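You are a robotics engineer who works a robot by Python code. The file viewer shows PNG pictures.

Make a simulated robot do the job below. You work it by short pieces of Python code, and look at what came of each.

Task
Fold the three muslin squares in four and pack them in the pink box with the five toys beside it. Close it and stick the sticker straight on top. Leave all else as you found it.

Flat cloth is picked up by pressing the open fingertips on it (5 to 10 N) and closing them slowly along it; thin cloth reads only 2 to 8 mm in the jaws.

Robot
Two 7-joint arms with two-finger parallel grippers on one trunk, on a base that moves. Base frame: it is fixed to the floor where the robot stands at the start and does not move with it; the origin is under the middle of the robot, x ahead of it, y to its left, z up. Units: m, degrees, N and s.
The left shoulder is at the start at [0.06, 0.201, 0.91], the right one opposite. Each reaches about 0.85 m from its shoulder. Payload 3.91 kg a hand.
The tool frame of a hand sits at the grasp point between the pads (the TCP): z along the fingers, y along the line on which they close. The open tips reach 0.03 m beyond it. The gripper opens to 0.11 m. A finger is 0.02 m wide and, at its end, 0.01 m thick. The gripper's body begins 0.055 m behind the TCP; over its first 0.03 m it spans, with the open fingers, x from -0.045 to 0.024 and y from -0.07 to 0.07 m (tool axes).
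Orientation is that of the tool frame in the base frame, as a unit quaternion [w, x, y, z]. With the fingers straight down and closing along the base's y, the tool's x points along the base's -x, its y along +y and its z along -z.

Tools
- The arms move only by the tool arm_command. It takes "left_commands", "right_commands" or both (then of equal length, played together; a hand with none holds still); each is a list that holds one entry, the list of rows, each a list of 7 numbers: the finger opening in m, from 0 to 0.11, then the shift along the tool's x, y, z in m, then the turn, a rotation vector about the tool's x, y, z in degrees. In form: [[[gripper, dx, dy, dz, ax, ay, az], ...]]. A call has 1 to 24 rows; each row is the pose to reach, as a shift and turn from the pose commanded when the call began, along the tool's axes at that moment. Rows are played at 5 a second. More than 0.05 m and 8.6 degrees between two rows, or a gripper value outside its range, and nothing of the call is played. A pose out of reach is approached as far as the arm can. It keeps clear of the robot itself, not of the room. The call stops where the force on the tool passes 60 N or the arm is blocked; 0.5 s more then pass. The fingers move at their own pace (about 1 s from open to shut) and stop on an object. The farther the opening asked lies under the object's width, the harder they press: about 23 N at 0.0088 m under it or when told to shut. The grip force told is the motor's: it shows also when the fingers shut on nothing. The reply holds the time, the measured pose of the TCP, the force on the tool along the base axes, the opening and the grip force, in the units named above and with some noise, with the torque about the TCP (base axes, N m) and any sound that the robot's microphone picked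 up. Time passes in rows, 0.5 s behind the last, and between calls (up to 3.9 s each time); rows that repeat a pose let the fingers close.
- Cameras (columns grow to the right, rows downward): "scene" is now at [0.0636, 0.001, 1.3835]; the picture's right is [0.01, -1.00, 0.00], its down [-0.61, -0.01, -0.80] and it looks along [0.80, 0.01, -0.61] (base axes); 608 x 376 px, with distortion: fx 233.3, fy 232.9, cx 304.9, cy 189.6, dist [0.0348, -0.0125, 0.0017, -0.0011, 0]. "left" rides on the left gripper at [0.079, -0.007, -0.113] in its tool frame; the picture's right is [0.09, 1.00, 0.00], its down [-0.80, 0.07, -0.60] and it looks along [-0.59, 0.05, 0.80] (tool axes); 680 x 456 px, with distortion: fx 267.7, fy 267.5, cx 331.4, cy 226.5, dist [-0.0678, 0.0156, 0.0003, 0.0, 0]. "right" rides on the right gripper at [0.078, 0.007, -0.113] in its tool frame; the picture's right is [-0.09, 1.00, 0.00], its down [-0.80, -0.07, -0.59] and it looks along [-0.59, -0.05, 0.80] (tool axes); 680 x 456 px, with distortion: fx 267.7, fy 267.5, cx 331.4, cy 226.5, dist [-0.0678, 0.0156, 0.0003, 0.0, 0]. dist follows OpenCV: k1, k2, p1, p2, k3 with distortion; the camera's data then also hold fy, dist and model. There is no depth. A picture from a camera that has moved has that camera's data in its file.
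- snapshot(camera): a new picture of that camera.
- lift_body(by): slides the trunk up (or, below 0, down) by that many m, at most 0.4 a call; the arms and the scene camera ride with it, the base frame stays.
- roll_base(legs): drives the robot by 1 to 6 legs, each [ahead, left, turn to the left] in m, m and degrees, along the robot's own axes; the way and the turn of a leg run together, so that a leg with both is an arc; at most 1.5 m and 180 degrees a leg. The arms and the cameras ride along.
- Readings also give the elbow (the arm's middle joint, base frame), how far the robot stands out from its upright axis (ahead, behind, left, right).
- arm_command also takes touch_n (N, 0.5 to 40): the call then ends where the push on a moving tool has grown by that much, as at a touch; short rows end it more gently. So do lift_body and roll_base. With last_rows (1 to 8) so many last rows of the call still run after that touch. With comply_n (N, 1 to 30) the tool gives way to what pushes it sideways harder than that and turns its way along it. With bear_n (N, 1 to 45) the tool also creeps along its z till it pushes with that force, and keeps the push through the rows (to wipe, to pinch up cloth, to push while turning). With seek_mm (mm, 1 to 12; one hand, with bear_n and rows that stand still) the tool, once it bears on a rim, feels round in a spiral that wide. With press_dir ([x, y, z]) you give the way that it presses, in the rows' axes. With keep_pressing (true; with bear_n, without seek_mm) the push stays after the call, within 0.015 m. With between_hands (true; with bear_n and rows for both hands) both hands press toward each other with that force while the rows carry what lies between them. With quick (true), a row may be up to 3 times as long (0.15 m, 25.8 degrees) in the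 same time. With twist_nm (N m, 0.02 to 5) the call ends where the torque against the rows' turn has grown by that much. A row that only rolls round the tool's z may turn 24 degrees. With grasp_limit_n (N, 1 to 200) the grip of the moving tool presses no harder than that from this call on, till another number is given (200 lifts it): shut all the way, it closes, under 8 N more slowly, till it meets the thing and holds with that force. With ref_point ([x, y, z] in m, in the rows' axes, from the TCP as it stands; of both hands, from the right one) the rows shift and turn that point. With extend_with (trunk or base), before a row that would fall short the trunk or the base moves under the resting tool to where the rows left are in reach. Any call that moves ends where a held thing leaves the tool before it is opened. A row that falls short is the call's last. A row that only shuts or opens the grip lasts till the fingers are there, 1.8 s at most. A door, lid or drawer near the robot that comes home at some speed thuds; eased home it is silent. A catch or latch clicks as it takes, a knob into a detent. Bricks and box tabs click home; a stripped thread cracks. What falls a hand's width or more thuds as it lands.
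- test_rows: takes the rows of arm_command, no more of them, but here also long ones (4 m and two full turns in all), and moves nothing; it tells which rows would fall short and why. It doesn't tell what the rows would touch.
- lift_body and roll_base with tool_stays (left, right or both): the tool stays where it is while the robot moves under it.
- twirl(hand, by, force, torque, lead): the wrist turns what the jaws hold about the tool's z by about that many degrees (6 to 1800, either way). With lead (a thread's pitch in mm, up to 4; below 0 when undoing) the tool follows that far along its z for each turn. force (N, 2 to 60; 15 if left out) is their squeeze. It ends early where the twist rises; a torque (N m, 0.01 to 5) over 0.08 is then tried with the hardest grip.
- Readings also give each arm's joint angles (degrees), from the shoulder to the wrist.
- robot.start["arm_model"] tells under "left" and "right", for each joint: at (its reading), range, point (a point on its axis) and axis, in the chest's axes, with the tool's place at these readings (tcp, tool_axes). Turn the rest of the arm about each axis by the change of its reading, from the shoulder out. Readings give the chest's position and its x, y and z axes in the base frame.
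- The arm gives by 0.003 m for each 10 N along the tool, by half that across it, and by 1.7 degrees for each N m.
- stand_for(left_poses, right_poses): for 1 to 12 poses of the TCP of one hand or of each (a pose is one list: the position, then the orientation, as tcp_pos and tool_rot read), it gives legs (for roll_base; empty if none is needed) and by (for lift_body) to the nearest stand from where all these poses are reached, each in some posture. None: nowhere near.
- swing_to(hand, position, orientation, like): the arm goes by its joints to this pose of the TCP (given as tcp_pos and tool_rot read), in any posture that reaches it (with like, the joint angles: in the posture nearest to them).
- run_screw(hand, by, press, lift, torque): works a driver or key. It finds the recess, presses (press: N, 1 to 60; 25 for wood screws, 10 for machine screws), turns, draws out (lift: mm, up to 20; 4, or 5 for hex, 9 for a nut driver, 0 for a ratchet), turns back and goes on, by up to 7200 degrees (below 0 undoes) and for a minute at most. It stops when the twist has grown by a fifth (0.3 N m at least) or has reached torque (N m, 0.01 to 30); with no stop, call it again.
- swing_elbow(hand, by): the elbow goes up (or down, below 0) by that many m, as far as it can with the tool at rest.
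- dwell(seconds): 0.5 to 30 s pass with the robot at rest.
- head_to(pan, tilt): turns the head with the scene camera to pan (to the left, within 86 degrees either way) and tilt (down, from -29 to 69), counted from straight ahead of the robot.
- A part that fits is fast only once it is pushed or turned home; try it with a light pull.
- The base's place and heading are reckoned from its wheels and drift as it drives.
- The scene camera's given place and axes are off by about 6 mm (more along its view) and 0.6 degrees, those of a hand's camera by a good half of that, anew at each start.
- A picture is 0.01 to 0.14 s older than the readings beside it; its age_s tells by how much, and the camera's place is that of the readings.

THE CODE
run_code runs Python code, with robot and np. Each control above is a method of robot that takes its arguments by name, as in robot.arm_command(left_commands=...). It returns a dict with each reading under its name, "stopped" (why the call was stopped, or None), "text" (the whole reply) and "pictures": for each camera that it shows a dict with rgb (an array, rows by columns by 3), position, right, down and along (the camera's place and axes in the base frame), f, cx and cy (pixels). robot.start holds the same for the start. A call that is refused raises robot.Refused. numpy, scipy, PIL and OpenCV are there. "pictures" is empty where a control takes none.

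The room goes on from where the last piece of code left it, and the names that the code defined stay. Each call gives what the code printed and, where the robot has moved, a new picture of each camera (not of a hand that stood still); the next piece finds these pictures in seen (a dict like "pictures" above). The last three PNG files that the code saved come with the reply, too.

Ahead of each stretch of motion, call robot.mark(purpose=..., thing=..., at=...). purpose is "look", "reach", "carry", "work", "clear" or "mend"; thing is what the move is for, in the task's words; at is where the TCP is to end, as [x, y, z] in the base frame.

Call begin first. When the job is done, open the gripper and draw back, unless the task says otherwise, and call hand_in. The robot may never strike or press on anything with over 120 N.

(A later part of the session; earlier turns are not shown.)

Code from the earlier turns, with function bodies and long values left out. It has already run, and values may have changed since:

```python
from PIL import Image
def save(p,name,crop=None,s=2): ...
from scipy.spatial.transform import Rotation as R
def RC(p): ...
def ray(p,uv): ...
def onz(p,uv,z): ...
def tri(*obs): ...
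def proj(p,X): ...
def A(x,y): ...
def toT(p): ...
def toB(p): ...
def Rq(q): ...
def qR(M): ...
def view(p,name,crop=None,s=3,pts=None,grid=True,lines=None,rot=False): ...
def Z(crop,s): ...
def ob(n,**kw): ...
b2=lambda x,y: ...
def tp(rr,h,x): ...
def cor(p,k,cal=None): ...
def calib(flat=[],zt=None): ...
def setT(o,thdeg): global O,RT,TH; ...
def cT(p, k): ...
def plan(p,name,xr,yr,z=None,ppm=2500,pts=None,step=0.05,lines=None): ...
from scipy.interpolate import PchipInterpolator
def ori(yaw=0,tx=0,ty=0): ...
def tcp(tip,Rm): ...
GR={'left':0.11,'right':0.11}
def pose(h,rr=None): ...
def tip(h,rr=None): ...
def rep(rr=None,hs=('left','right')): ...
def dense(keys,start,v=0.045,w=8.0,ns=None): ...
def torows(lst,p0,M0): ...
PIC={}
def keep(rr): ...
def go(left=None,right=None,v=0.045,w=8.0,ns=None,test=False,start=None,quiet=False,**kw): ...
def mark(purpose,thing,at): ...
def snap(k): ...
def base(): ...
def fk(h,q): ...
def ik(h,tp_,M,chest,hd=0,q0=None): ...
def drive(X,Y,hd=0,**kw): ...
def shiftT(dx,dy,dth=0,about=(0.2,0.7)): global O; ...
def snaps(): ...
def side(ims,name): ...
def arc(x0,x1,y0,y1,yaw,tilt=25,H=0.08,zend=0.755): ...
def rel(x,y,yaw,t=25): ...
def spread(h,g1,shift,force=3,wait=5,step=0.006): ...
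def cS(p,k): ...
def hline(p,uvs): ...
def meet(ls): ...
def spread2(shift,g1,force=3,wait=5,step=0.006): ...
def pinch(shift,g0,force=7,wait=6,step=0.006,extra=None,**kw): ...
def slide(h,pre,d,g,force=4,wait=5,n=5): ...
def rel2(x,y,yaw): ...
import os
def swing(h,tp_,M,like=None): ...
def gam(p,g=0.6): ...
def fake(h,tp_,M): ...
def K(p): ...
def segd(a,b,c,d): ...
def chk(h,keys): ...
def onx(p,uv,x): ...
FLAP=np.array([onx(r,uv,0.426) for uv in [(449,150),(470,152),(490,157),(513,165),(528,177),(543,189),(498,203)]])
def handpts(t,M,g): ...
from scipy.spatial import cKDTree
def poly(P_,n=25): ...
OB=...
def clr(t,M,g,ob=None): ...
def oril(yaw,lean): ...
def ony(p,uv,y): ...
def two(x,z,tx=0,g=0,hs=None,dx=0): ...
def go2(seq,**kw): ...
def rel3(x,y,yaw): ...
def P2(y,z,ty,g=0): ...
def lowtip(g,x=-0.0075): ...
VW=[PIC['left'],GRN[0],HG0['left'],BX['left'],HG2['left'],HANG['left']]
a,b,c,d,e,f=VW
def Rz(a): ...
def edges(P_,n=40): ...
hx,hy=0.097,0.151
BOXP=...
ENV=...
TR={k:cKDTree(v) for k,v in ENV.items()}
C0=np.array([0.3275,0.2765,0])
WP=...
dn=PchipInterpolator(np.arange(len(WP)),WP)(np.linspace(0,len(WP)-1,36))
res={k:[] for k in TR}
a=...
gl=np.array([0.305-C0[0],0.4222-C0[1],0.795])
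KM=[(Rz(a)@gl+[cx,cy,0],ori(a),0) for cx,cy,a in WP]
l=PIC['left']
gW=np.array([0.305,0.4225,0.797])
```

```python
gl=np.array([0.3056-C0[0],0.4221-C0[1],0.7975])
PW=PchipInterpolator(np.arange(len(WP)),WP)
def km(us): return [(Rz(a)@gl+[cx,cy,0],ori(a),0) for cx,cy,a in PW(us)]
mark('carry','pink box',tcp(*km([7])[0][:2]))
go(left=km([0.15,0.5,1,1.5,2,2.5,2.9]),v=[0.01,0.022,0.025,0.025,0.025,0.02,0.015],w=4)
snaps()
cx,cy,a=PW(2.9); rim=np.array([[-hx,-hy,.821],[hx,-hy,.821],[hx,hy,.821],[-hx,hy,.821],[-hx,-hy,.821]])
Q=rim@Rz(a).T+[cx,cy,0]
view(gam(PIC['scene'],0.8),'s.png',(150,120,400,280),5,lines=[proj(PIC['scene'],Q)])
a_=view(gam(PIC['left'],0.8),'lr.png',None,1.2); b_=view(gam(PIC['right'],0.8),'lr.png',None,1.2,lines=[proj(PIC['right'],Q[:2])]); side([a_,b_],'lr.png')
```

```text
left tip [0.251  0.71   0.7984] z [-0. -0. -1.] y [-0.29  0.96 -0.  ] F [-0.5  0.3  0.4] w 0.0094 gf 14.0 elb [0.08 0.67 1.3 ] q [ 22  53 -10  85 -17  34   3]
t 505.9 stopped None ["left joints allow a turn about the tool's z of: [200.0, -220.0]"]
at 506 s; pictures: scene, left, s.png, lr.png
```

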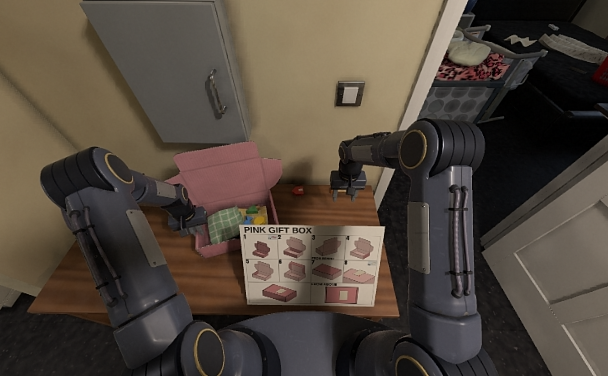

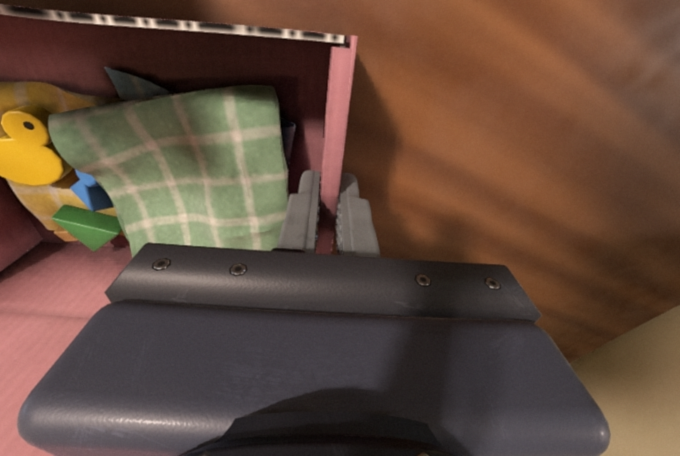

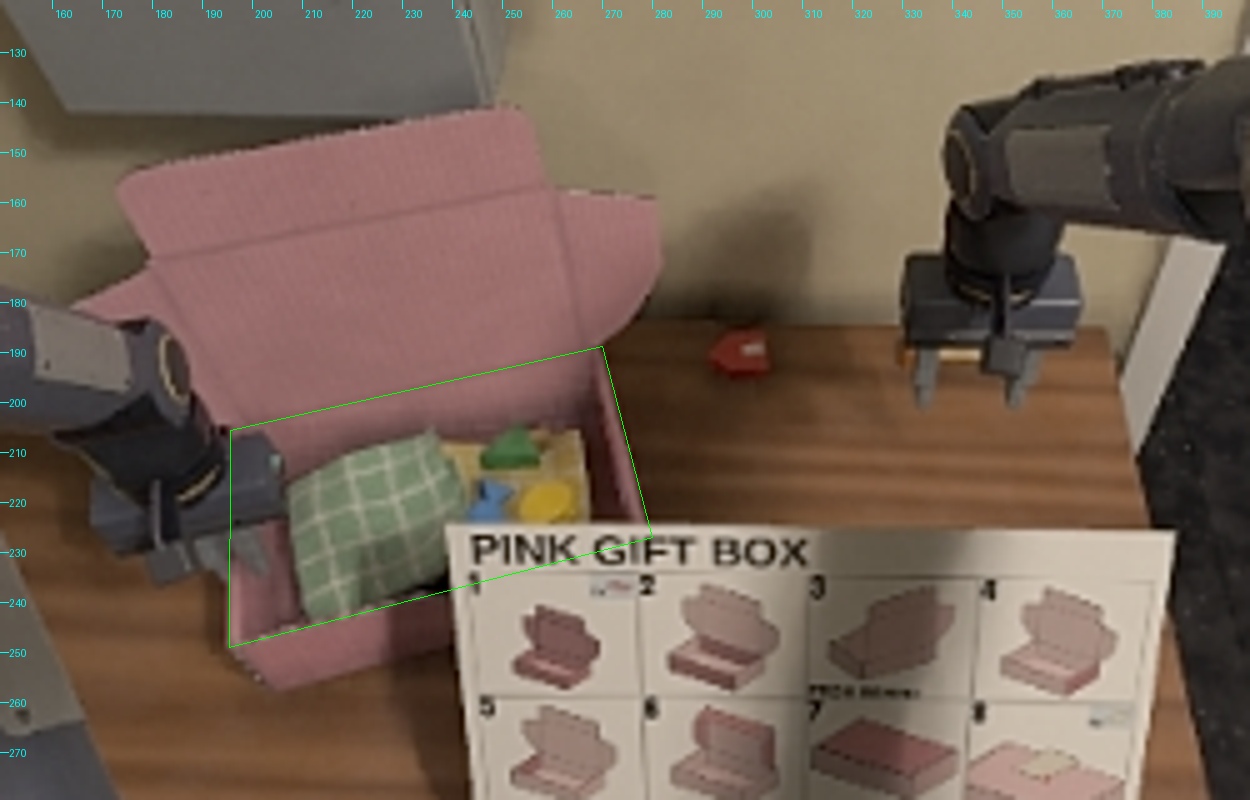

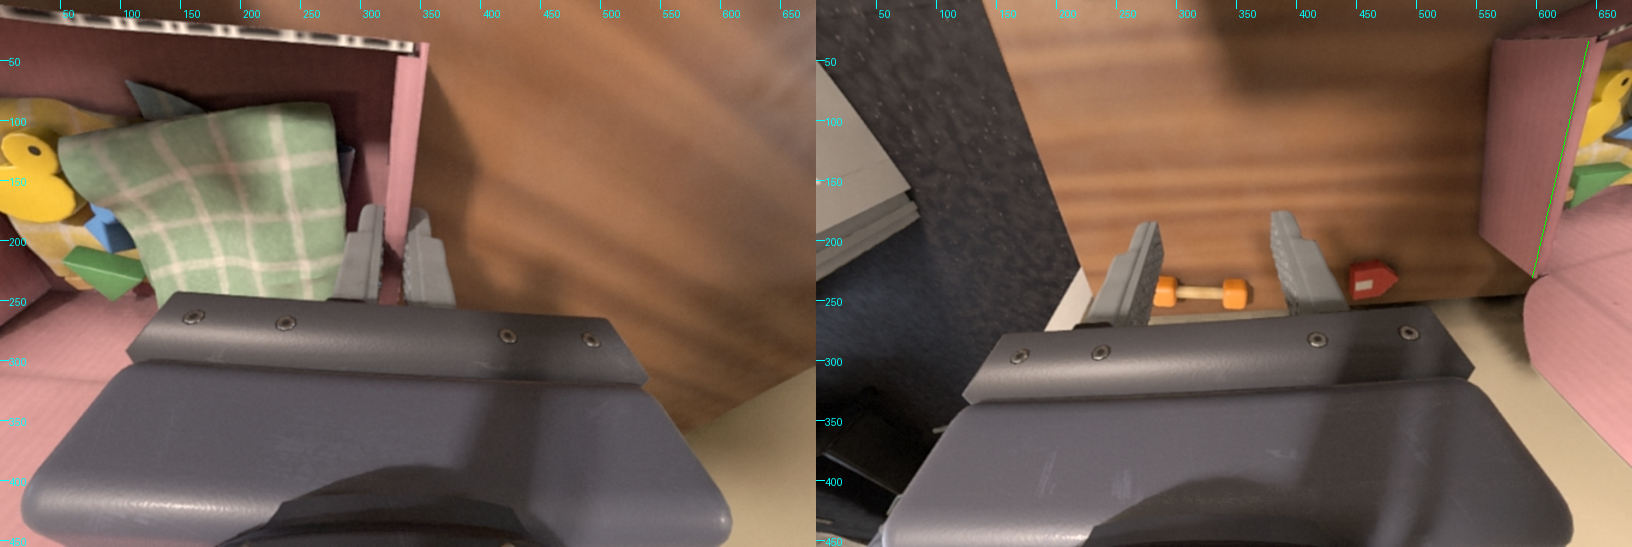

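```python
TY={k:PIC[k] for k in PIC}
go(left=km([3.4,4,4.5,5,5.5,6,6.5,7]),v=[0.015,0.02,0.02,0.02,0.02,0.015,0.012,0.01],w=3.5)
snaps()
cx,cy,a=PW(7); Q=rim@Rz(a).T+[cx,cy,0]
view(gam(PIC['scene'],0.8),'s.png',(60,120,400,300),4,lines=[proj(PIC['scene'],Q)])
a_=view(gam(TY['right'],0.8),'lr.png',(260,195,500,275),6.5); b_=view(gam(TY['scene'],0.8),'lr2.png',(280,175,360,205),19.5)
im=Image.new('RGB',(1560,a_.height+b_.height)); im.paste(a_,(0,0)); im.paste(b_,(0,a_.height)); im.save('lr.png'); os.remove('lr2.png')
```

```text
left tip [0.1895 0.9353 0.7978] z [ 0. -0. -1.] y [-0.01  1.   -0.  ] F [ 0.3 -0.3  0.1] w 0.0094 gf 14.4 elb [0.01 0.78 1.23] q [ 52  58   2  58 -18  50 -41]
t 510.3 stopped None ["left joints allow a turn about the tool's z of: [150.0, -240.0]"]
at 510 s; pictures: scene, left, s.png, lr.png
```

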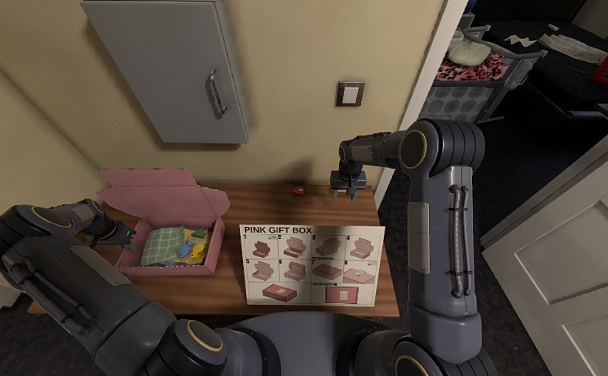

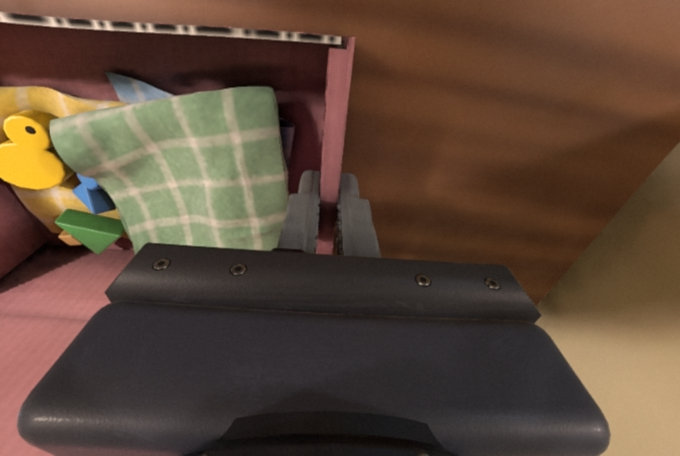

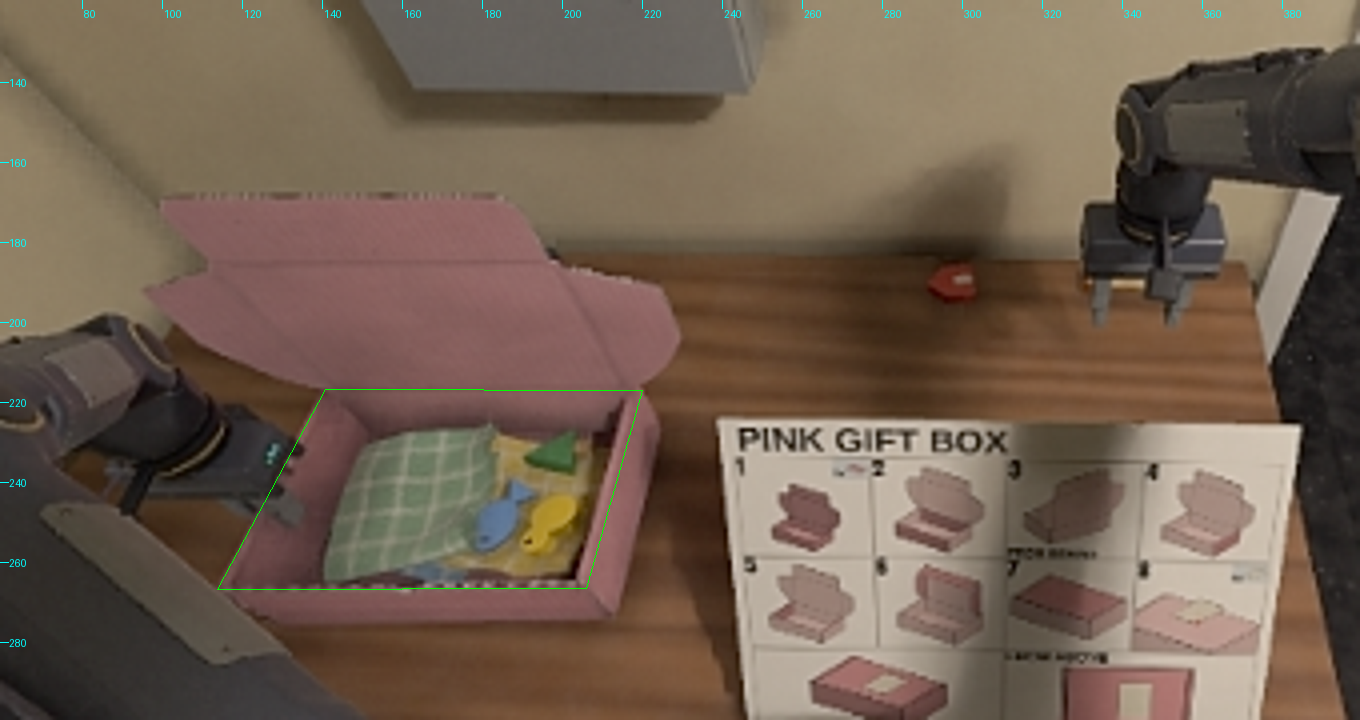

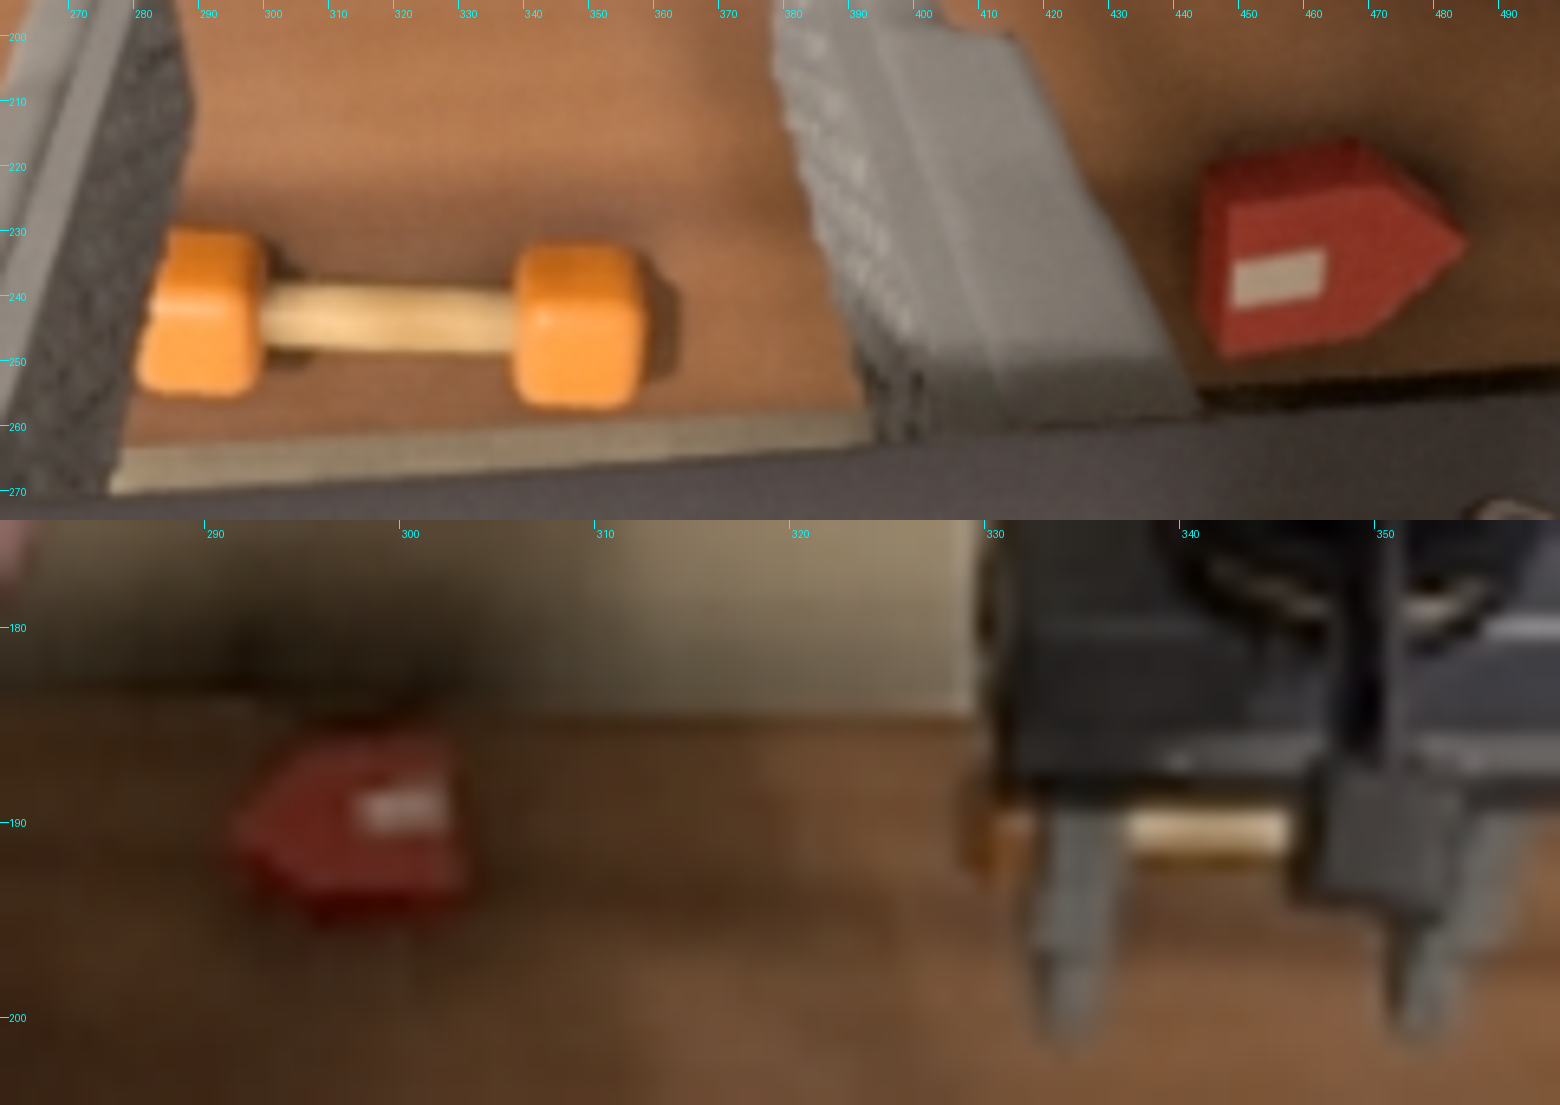

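```python
r,s=TY['right'],TY['scene']
print('door',tri((r,(456,237.5)),(s,(300.3,189.3))),'tip',tri((r,(485,232)),(s,(291.4,190.2))))
H=[onz(r,uv,0.759) for uv in [(448.5,226),(447.5,249),(470,223),(469,246),(485,232)]]; print(np.round(H,4))
print('bar',tri((r,(319,243.5)),(s,(341.5,190.5))))
RB=[onz(r,uv,0.756) for uv in [(300,243),(338,244.3)]]; print(np.round(RB,4), onz(r,(349,232),0.7413),onz(r,(349,257),0.77))
hb=(H[0]+H[1])/2; hc=(hb+H[4])/2; dh=H[4]-hb; yh=np.degrees(np.arctan2(-dh[0],dh[1])); print(hc,yh,np.linalg.norm(dh))
rc=(RB[0]+RB[1])/2; dr=RB[1]-RB[0]; yr_=np.degrees(np.arctan2(-dr[0],dr[1])); print(rc,yr_)
BOXW=BOXP+[0.212,0.79,0]
OB2={'card':OB['card'],'cab':OB['cab'],'box':BOXW,'wall':poly([[.553,-0.02,.74],[.553,1.26,.74],[.553,1.26,1.3],[.553,-0.02,1.3]],60)}
MH=oril(yh,22); MRt=Rz(yr_)@ori(90,20)
H0=np.array([hc[0],hc[1],0.7475]); R0_=np.array([rc[0],rc[1],0.752])+0.001*np.array([1,0,0])
KL=[([0.1895,0.9353,0.798],ori(0),0.028),([0.19,0.935,0.87],ori(0),0.03),([0.2,0.78,0.98],ori(0),0.05),([0.225,0.60,1.0],ori(0),0.07),([0.31,0.44,0.95],ori(0,6),0.08),([0.42,0.37,0.86],ori(0,15),0.08),(H0-0.06*MH[:,2],MH,0.078),(H0,MH,0.075)]
chk('left',KL); print([clr(*k,ob=OB2)[0] for k in KL])
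KR=[([0.40,0.15,0.87],ori(50,10),0.045),(R0_-0.06*MRt[:,2],MRt,0.04),(R0_,MRt,0.036)]
chk('right',KR); print([clr(*k,ob=OB2) for k in KR])
```

```text
door (array([0.5045, 0.3339, 0.7528]), [0.0002, 0.0002]) tip (array([0.499 , 0.375 , 0.7523]), [0.0005, 0.0005])
[[0.4775 0.3164 0.759 ]
 [0.5197 0.322  0.759 ]
 [0.4751 0.3454 0.759 ]
 [0.5169 0.3529 0.759 ]
 [0.4928 0.3704 0.759 ]]
bar (array([0.6079, 0.1176, 0.6181]), [0.0004, 0.0004])
[[0.4914 0.1097 0.756 ]
 [0.4986 0.1636 0.756 ]] [0.4891 0.1807 0.7413] [0.5117 0.178  0.77  ]
[0.4957 0.3448 0.759 ] 6.471854102854278 0.051495576612216015
[0.495  0.1367 0.756 ] -7.659442069493648
[0.19  0.935 0.798] [ 51.  58.   0.  57. -16.  50. -42.] err 0.0 elb [0.01 0.77 1.23] card-forearm 0.374
[0.19  0.935 0.87 ] [ 50.  49.   0.  61. -16.  56. -42.] err 0.0 elb [-0.    0.76  1.28] card-forearm 0.396
[0.2  0.78 0.98] [ 33.  27.   0.  89. -21.  55. -22.] err 0.0 elb [-0.04  0.68  1.39] card-forearm 0.348
[0.225 0.6   1.   ] [  9.  25.   1. 101. -25.  54.   7.] err 0.0 elb [-0.02  0.63  1.42] card-forearm 0.252
[0.31 0.44 0.95] [ -9.  45.   0.  90. -30.  46.  29.] err 0.0 elb [0.07 0.55 1.38] card-forearm 0.21
[0.42 0.37 0.86] [-11.  69.  -0.  66. -36.  39.  36.] err 0.0 elb [0.14 0.49 1.28] card-forearm 0.184
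[0.473 0.342 0.803] [-12.  83.  -0.  49. -44.  38.  48.] err 0.0 elb [0.16 0.45 1.2 ] card-forearm 0.146
[0.496 0.345 0.748] [ -9.  95.   0.  32. -40.  40.  41.] err 0.0 elb [0.16 0.44 1.13] card-forearm 0.098
[{'card': 0.358, 'cab': 0.261, 'box': 0.009, 'wall': 0.316}, {'card': 0.357, 'cab': 0.241, 'box': 0.05, 'wall': 0.315}, {'card': 0.215, 'cab': 0.226, 'box': 0.061, 'wall': 0.305}, {'card': 0.065, 'cab': 0.201, 'box': 0.039, 'wall': 0.28}, {'card': 0.063, 'cab': 0.128, 'box': 0.083, 'wall': 0.207}, {'card': 0.114, 'cab': 0.094, 'box': 0.142, 'wall': 0.112}, {'card': 0.164, 'cab': 0.139, 'box': 0.185, 'wall': 0.062}, {'card': 0.183, 'cab': 0.164, 'box': 0.194, 'wall': 0.04}]
[0.4  0.15 0.87] [ -4.  62.  -1.  71. -30.  42. -26.] err 0.0 elb [0.13 0.07 1.3 ] card-forearm 0.194
[0.476 0.139 0.808] [ -1.  76.  -1.  55. -39.  35. -55.] err 0.0 elb [0.16 0.08 1.22] card-forearm 0.159
[0.496 0.137 0.752] [  1.  87.   0.  41. -37.  36. -60.] err 0.0 elb [0.17 0.09 1.15] card-forearm 0.117
[({'card': 0.122, 'cab': 0.314, 'box': 0.349, 'wall': 0.086}, 0.864, 0.467), ({'card': 0.178, 'cab': 0.334, 'box': 0.38, 'wall': 0.035}, 0.798, 0.518), ({'card': 0.192, 'cab': 0.335, 'box': 0.387, 'wall': 0.015}, 0.742, 0.538)]
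at 510 s; pictures: none, as the robot has not moved
```

```python
MH=oril(yh,25)
KL=[([0.1895,0.9353,0.798],ori(0),0.028),([0.19,0.935,0.87],ori(0),0.03),([0.2,0.78,0.98],ori(0),0.05),([0.225,0.60,1.01],ori(0),0.07),([0.31,0.44,0.96],ori(0,6),0.08),([0.42,0.37,0.86],ori(0,15),0.08),(H0-0.06*MH[:,2],MH,0.078)]
t_=tip('right')
KR=[(t_,ori(0),0.055),(t_,ori(0),0.055),([0.345,0.16,0.905],ori(15,3),0.05),([0.37,0.15,0.895],ori(33,6),0.05),([0.40,0.145,0.875],ori(50,10),0.045),([0.445,0.14,0.845],ori(70,16),0.042),(R0_-0.06*MRt[:,2],MRt,0.04)]
mark('reach','red house toy and rattle toy',tcp(H0,MH))
go(left=KL,right=KR,v=[0.01,0.03,0.045,0.045,0.045,0.04,0.025],ns=[3,0,0,0,0,0,0])
snaps()
a=plan(gam(PIC['left'],0.8),None,(0.44,0.56),(0.28,0.41),z=0.758,ppm=5500,step=0.01,pts=H); b=plan(gam(PIC['right'],0.8),None,(0.44,0.56),(0.07,0.21),z=0.755,ppm=5500,step=0.01,pts=RB); side([a,b],'p.png')
```

```text
left tip [0.4688 0.3418 0.7997] z [ 0.42  0.05 -0.91] y [-0.11  0.99  0.  ] F [ 0.5 -0.   0. ] w 0.0773 gf 0.1 elb [0.15 0.43 1.22] q [-16  82  -7  55 -44  30  53]
right tip [0.4756 0.1389 0.8085] z [ 0.34 -0.05 -0.94] y [-0.93  0.13 -0.34] F [-0.5 -0.1 -0.3] w 0.0408 gf 0.1 elb [0.16 0.08 1.22] q [ -1  75   0  56 -41  35 -54]
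t 518.3 stopped None ["left joints allow a turn about the tool's z of: [230.0, -170.0]", "right joints allow a turn about the tool's z of: [270.0, -130.0]"]
at 518 s; pictures: scene, right, left, p.png
```

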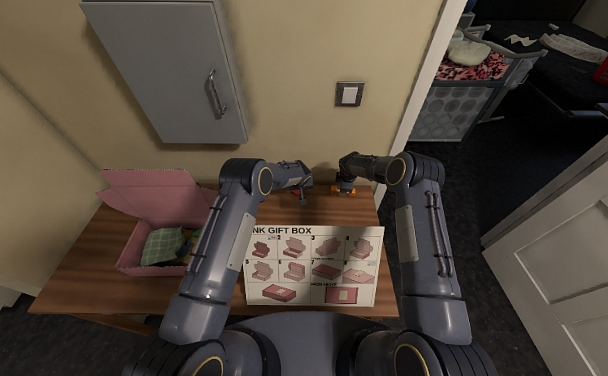

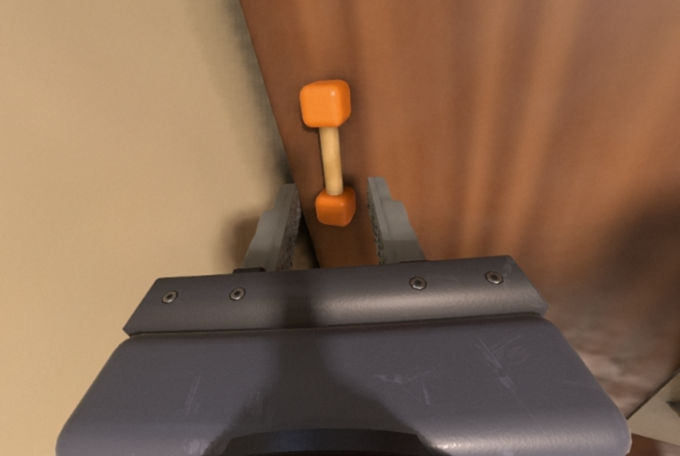

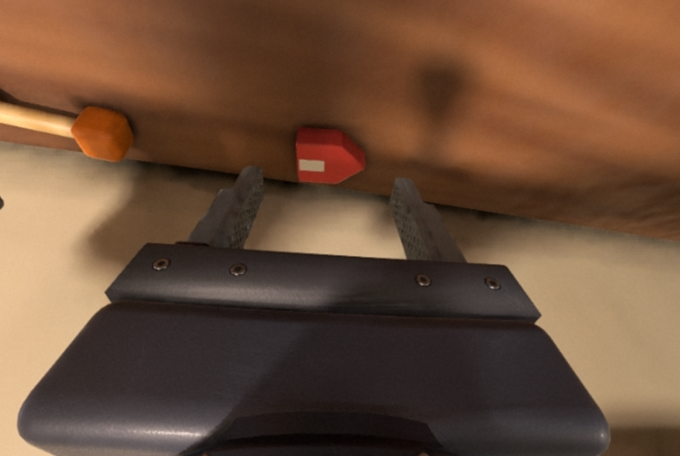

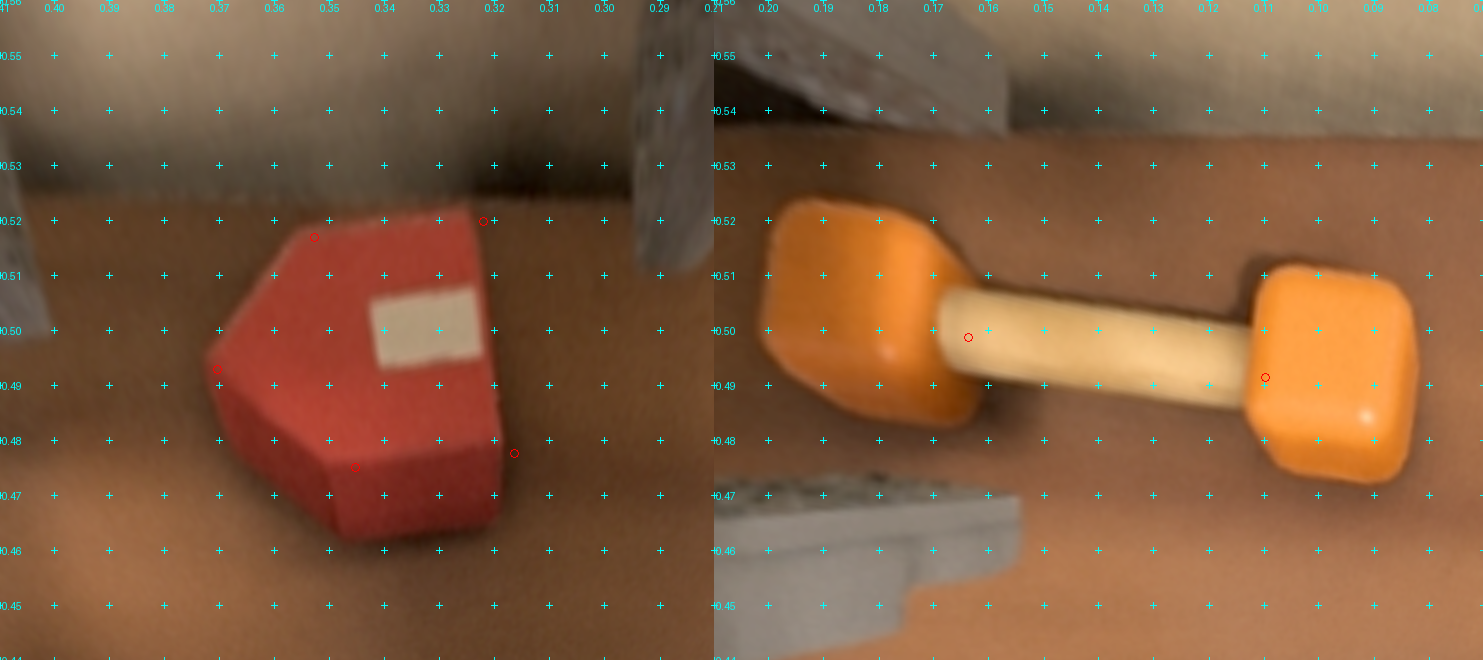

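```python
import inspect
snaps()
view(PIC['left'],'l.png'); view(PIC['right'],'r.png'); view(PIC['scene'],'s.png')
print(pose('left'), pose('right'), base())
```

```text
(array([0.4561, 0.3403, 0.8269]), array([[-0.9002, -0.1097,  0.4215],
       [-0.0977,  0.994 ,  0.0502],
       [-0.4244,  0.004 , -0.9055]])) (array([0.4654, 0.1403, 0.8367]), array([[-0.1351, -0.9314,  0.338 ],
       [-0.9908,  0.1272, -0.0456],
       [-0.0006, -0.341 , -0.94  ]])) (array([-0.225 ,  0.2998,  1.141 ]), np.float64(-0.1277845159633415))
at 518 s; pictures: s.png
```

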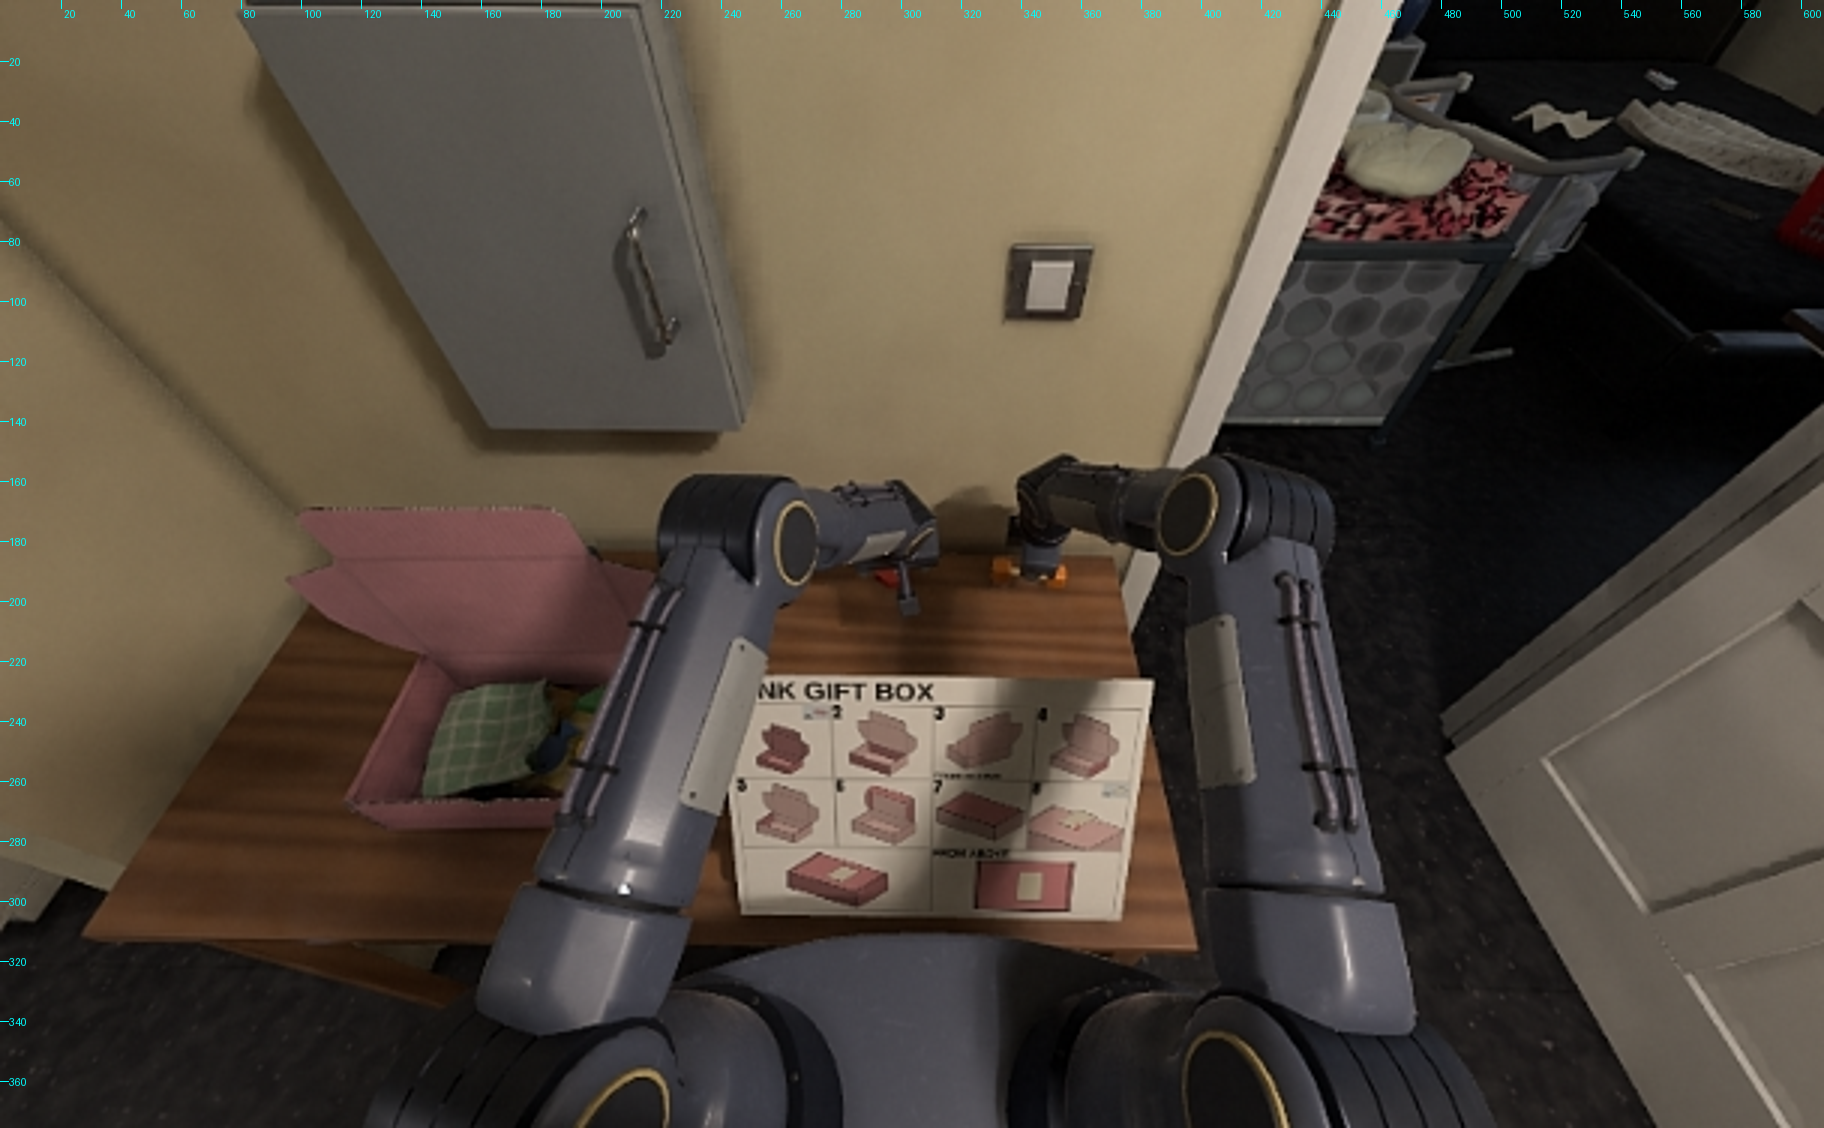

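```python
def fingers_lines(t,M,g):
    L=[]
    for s in(-1,1):
        c=t+M[:,1]*s*g/2
        L.append(np.array([c+M[:,0]*.01,c+M[:,0]*.01+M[:,1]*s*.01,c-M[:,0]*.01+M[:,1]*s*.01,c-M[:,0]*.01,c+M[:,0]*.01]))
    return L
tH=np.array([.497,.347,.7475]); tR=np.array([.497,.139,.752])
a=view(PIC['left'],'l.png',(180,100,500,400),3,lines=[proj(PIC['left'],l) for l in fingers_lines(tH,MH,.078)])
b=view(PIC['right'],'r.png',(180,100,500,400),3,lines=[proj(PIC['right'],l) for l in fingers_lines(tR,MRt,.036)])
side([a,b],'lr.png')
print(GR)
chk('left',[(tH,MH,.078)]); chk('right',[(tR,MRt,.036)])
print(clr(tH,MH,.078),clr(tR,MRt,.036))
```

```text
{'left': 0.078, 'right': 0.04}
[0.497 0.347 0.748] [ -9.  94.  -0.  38. -47.  35.  47.] err 0.0 elb [0.17 0.44 1.14] card-forearm 0.103
[0.497 0.139 0.752] [  1.  88.   0.  40. -37.  37. -59.] err 0.0 elb [0.17 0.09 1.15] card-forearm 0.118
({'flap': 0.004, 'wall': 0.018, 'lid': 0.0, 'cab': 0.17, 'card': 0.173}, 0.743, 0.512) ({'flap': 0.218, 'wall': 0.226, 'lid': 0.002, 'cab': 0.332, 'card': 0.193}, 0.742, 0.539)
at 518 s; pictures: l.png, r.png, lr.png
```

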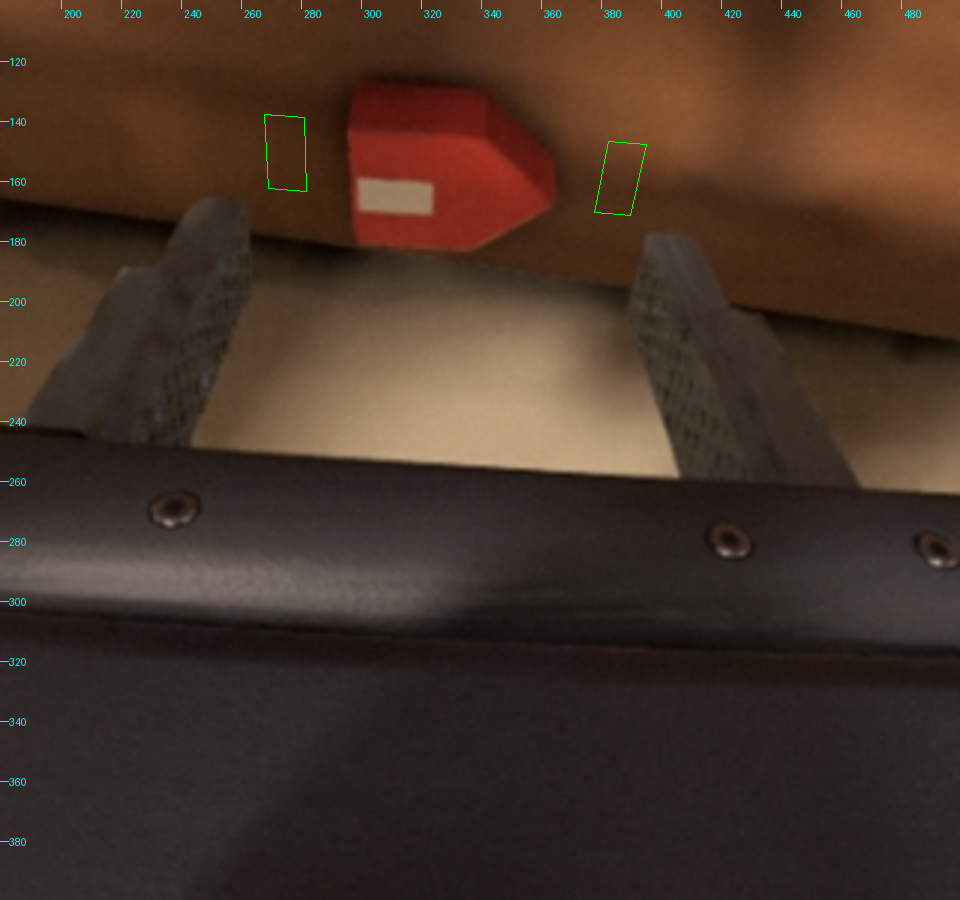

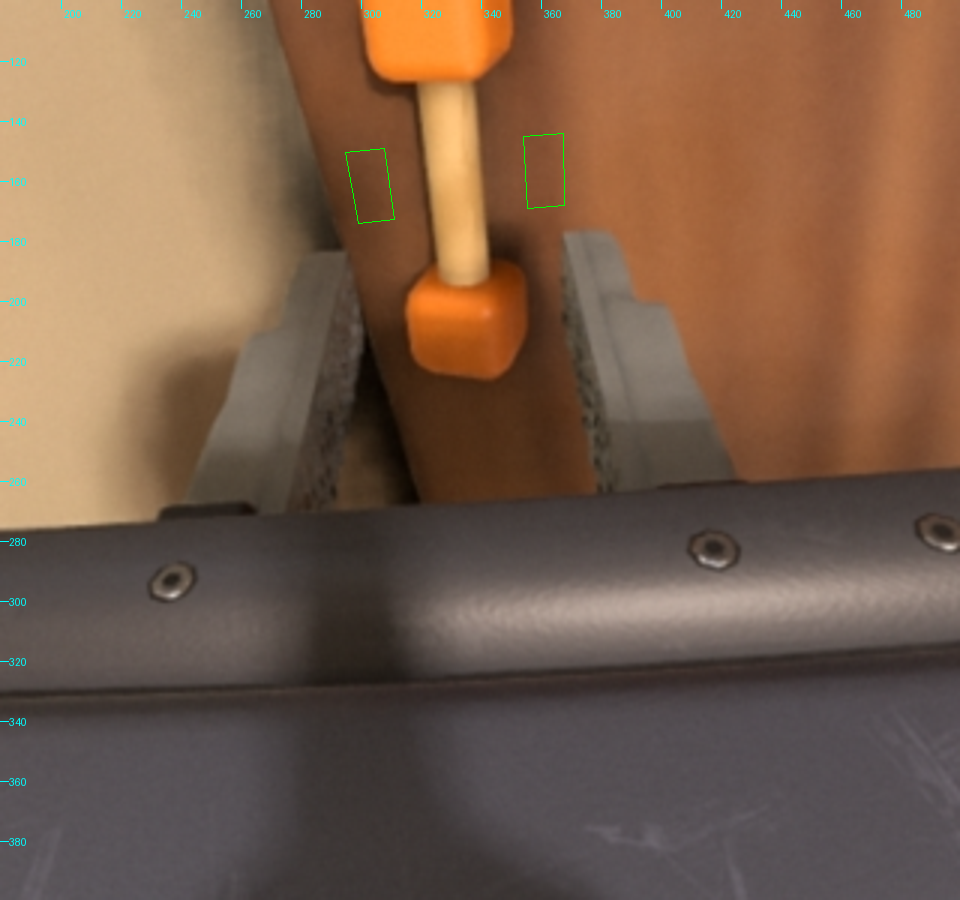

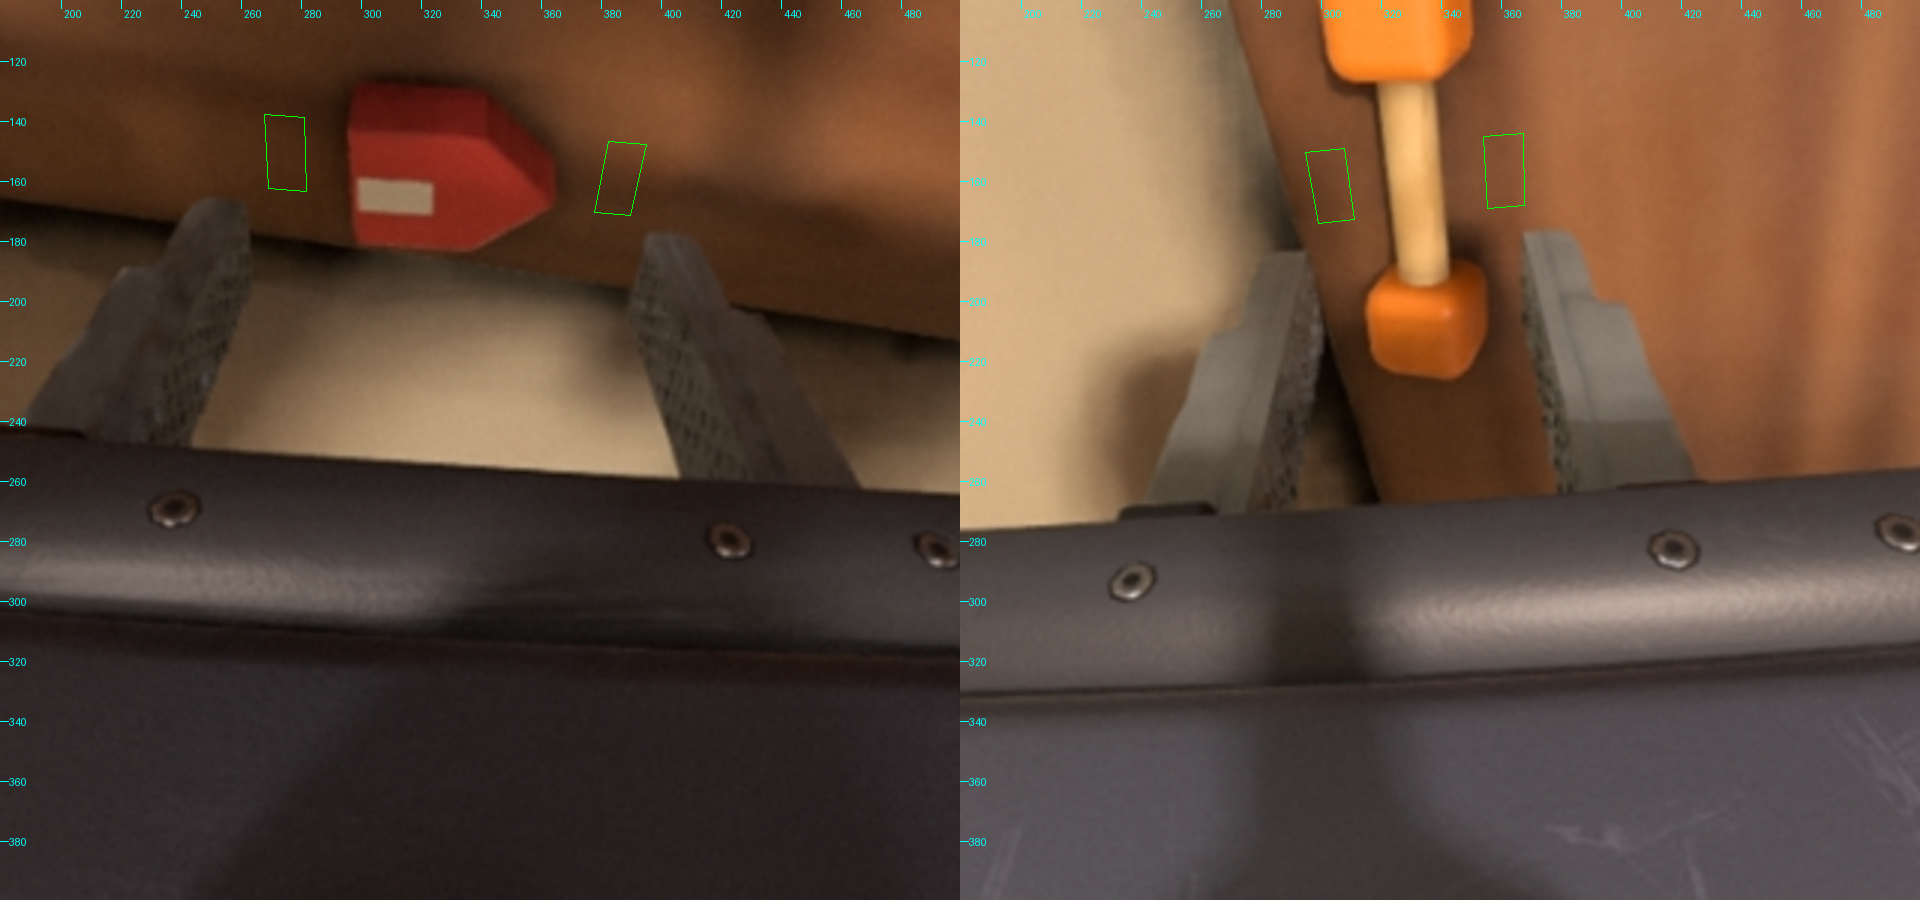

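```python
tH=np.array([.4975,.3475,.7478]); tR=np.array([.4965,.139,.7525])
mark('reach','red house and rattle toys',tcp(tH,MH))
rr=go(left=[(tH,MH,.074)],right=[(tR,MRt,.036)],v=.02)
if not rr['stopped']:
    rr=go(left=[(tH,MH,0)],right=[(tR,MRt,0)],ns=[2],grasp_limit_n=16)
```

```text
left tip [0.4976 0.3483 0.7472] z [ 0.42  0.05 -0.91] y [-0.11  0.99  0.  ] F [ 0.6  0.1 -0.1] w 0.0742 gf 0.0 elb [0.16 0.44 1.14] q [-11  94  -4  38 -42  34  45]
right tip [0.496  0.1387 0.7525] z [ 0.34 -0.05 -0.94] y [-0.93  0.12 -0.34] F [-0.5  0.3  0.2] w 0.0377 gf 0.0 elb [0.17 0.08 1.16] q [  2  86   2  42 -40  36 -58]
t 519.5 stopped None ["left joints allow a turn about the tool's z of: [220.0, -140.0]", "right joints allow a turn about the tool's z of: [260.0, -120.0]"]
left tip [0.498  0.3475 0.748 ] z [ 0.42  0.05 -0.91] y [-0.12  0.99 -0.  ] F [0.4 0.2 0.4] w 0.053 gf 14.4 elb [0.16 0.44 1.14] q [-11  94  -3  37 -42  35  46]
right tip [0.4979 0.1387 0.7521] z [ 0.34 -0.04 -0.94] y [-0.93  0.12 -0.35] F [-0.8 -0.2 -0.2] w 0.0127 gf 14.3 elb [0.17 0.08 1.16] q [  2  86   2  42 -40  36 -58]
t 521.0 stopped None ["left joints allow a turn about the tool's z of: [220.0, -140.0]", "right joints allow a turn about the tool's z of: [260.0, -120.0]"]
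at 521 s; pictures: scene, right, left
```

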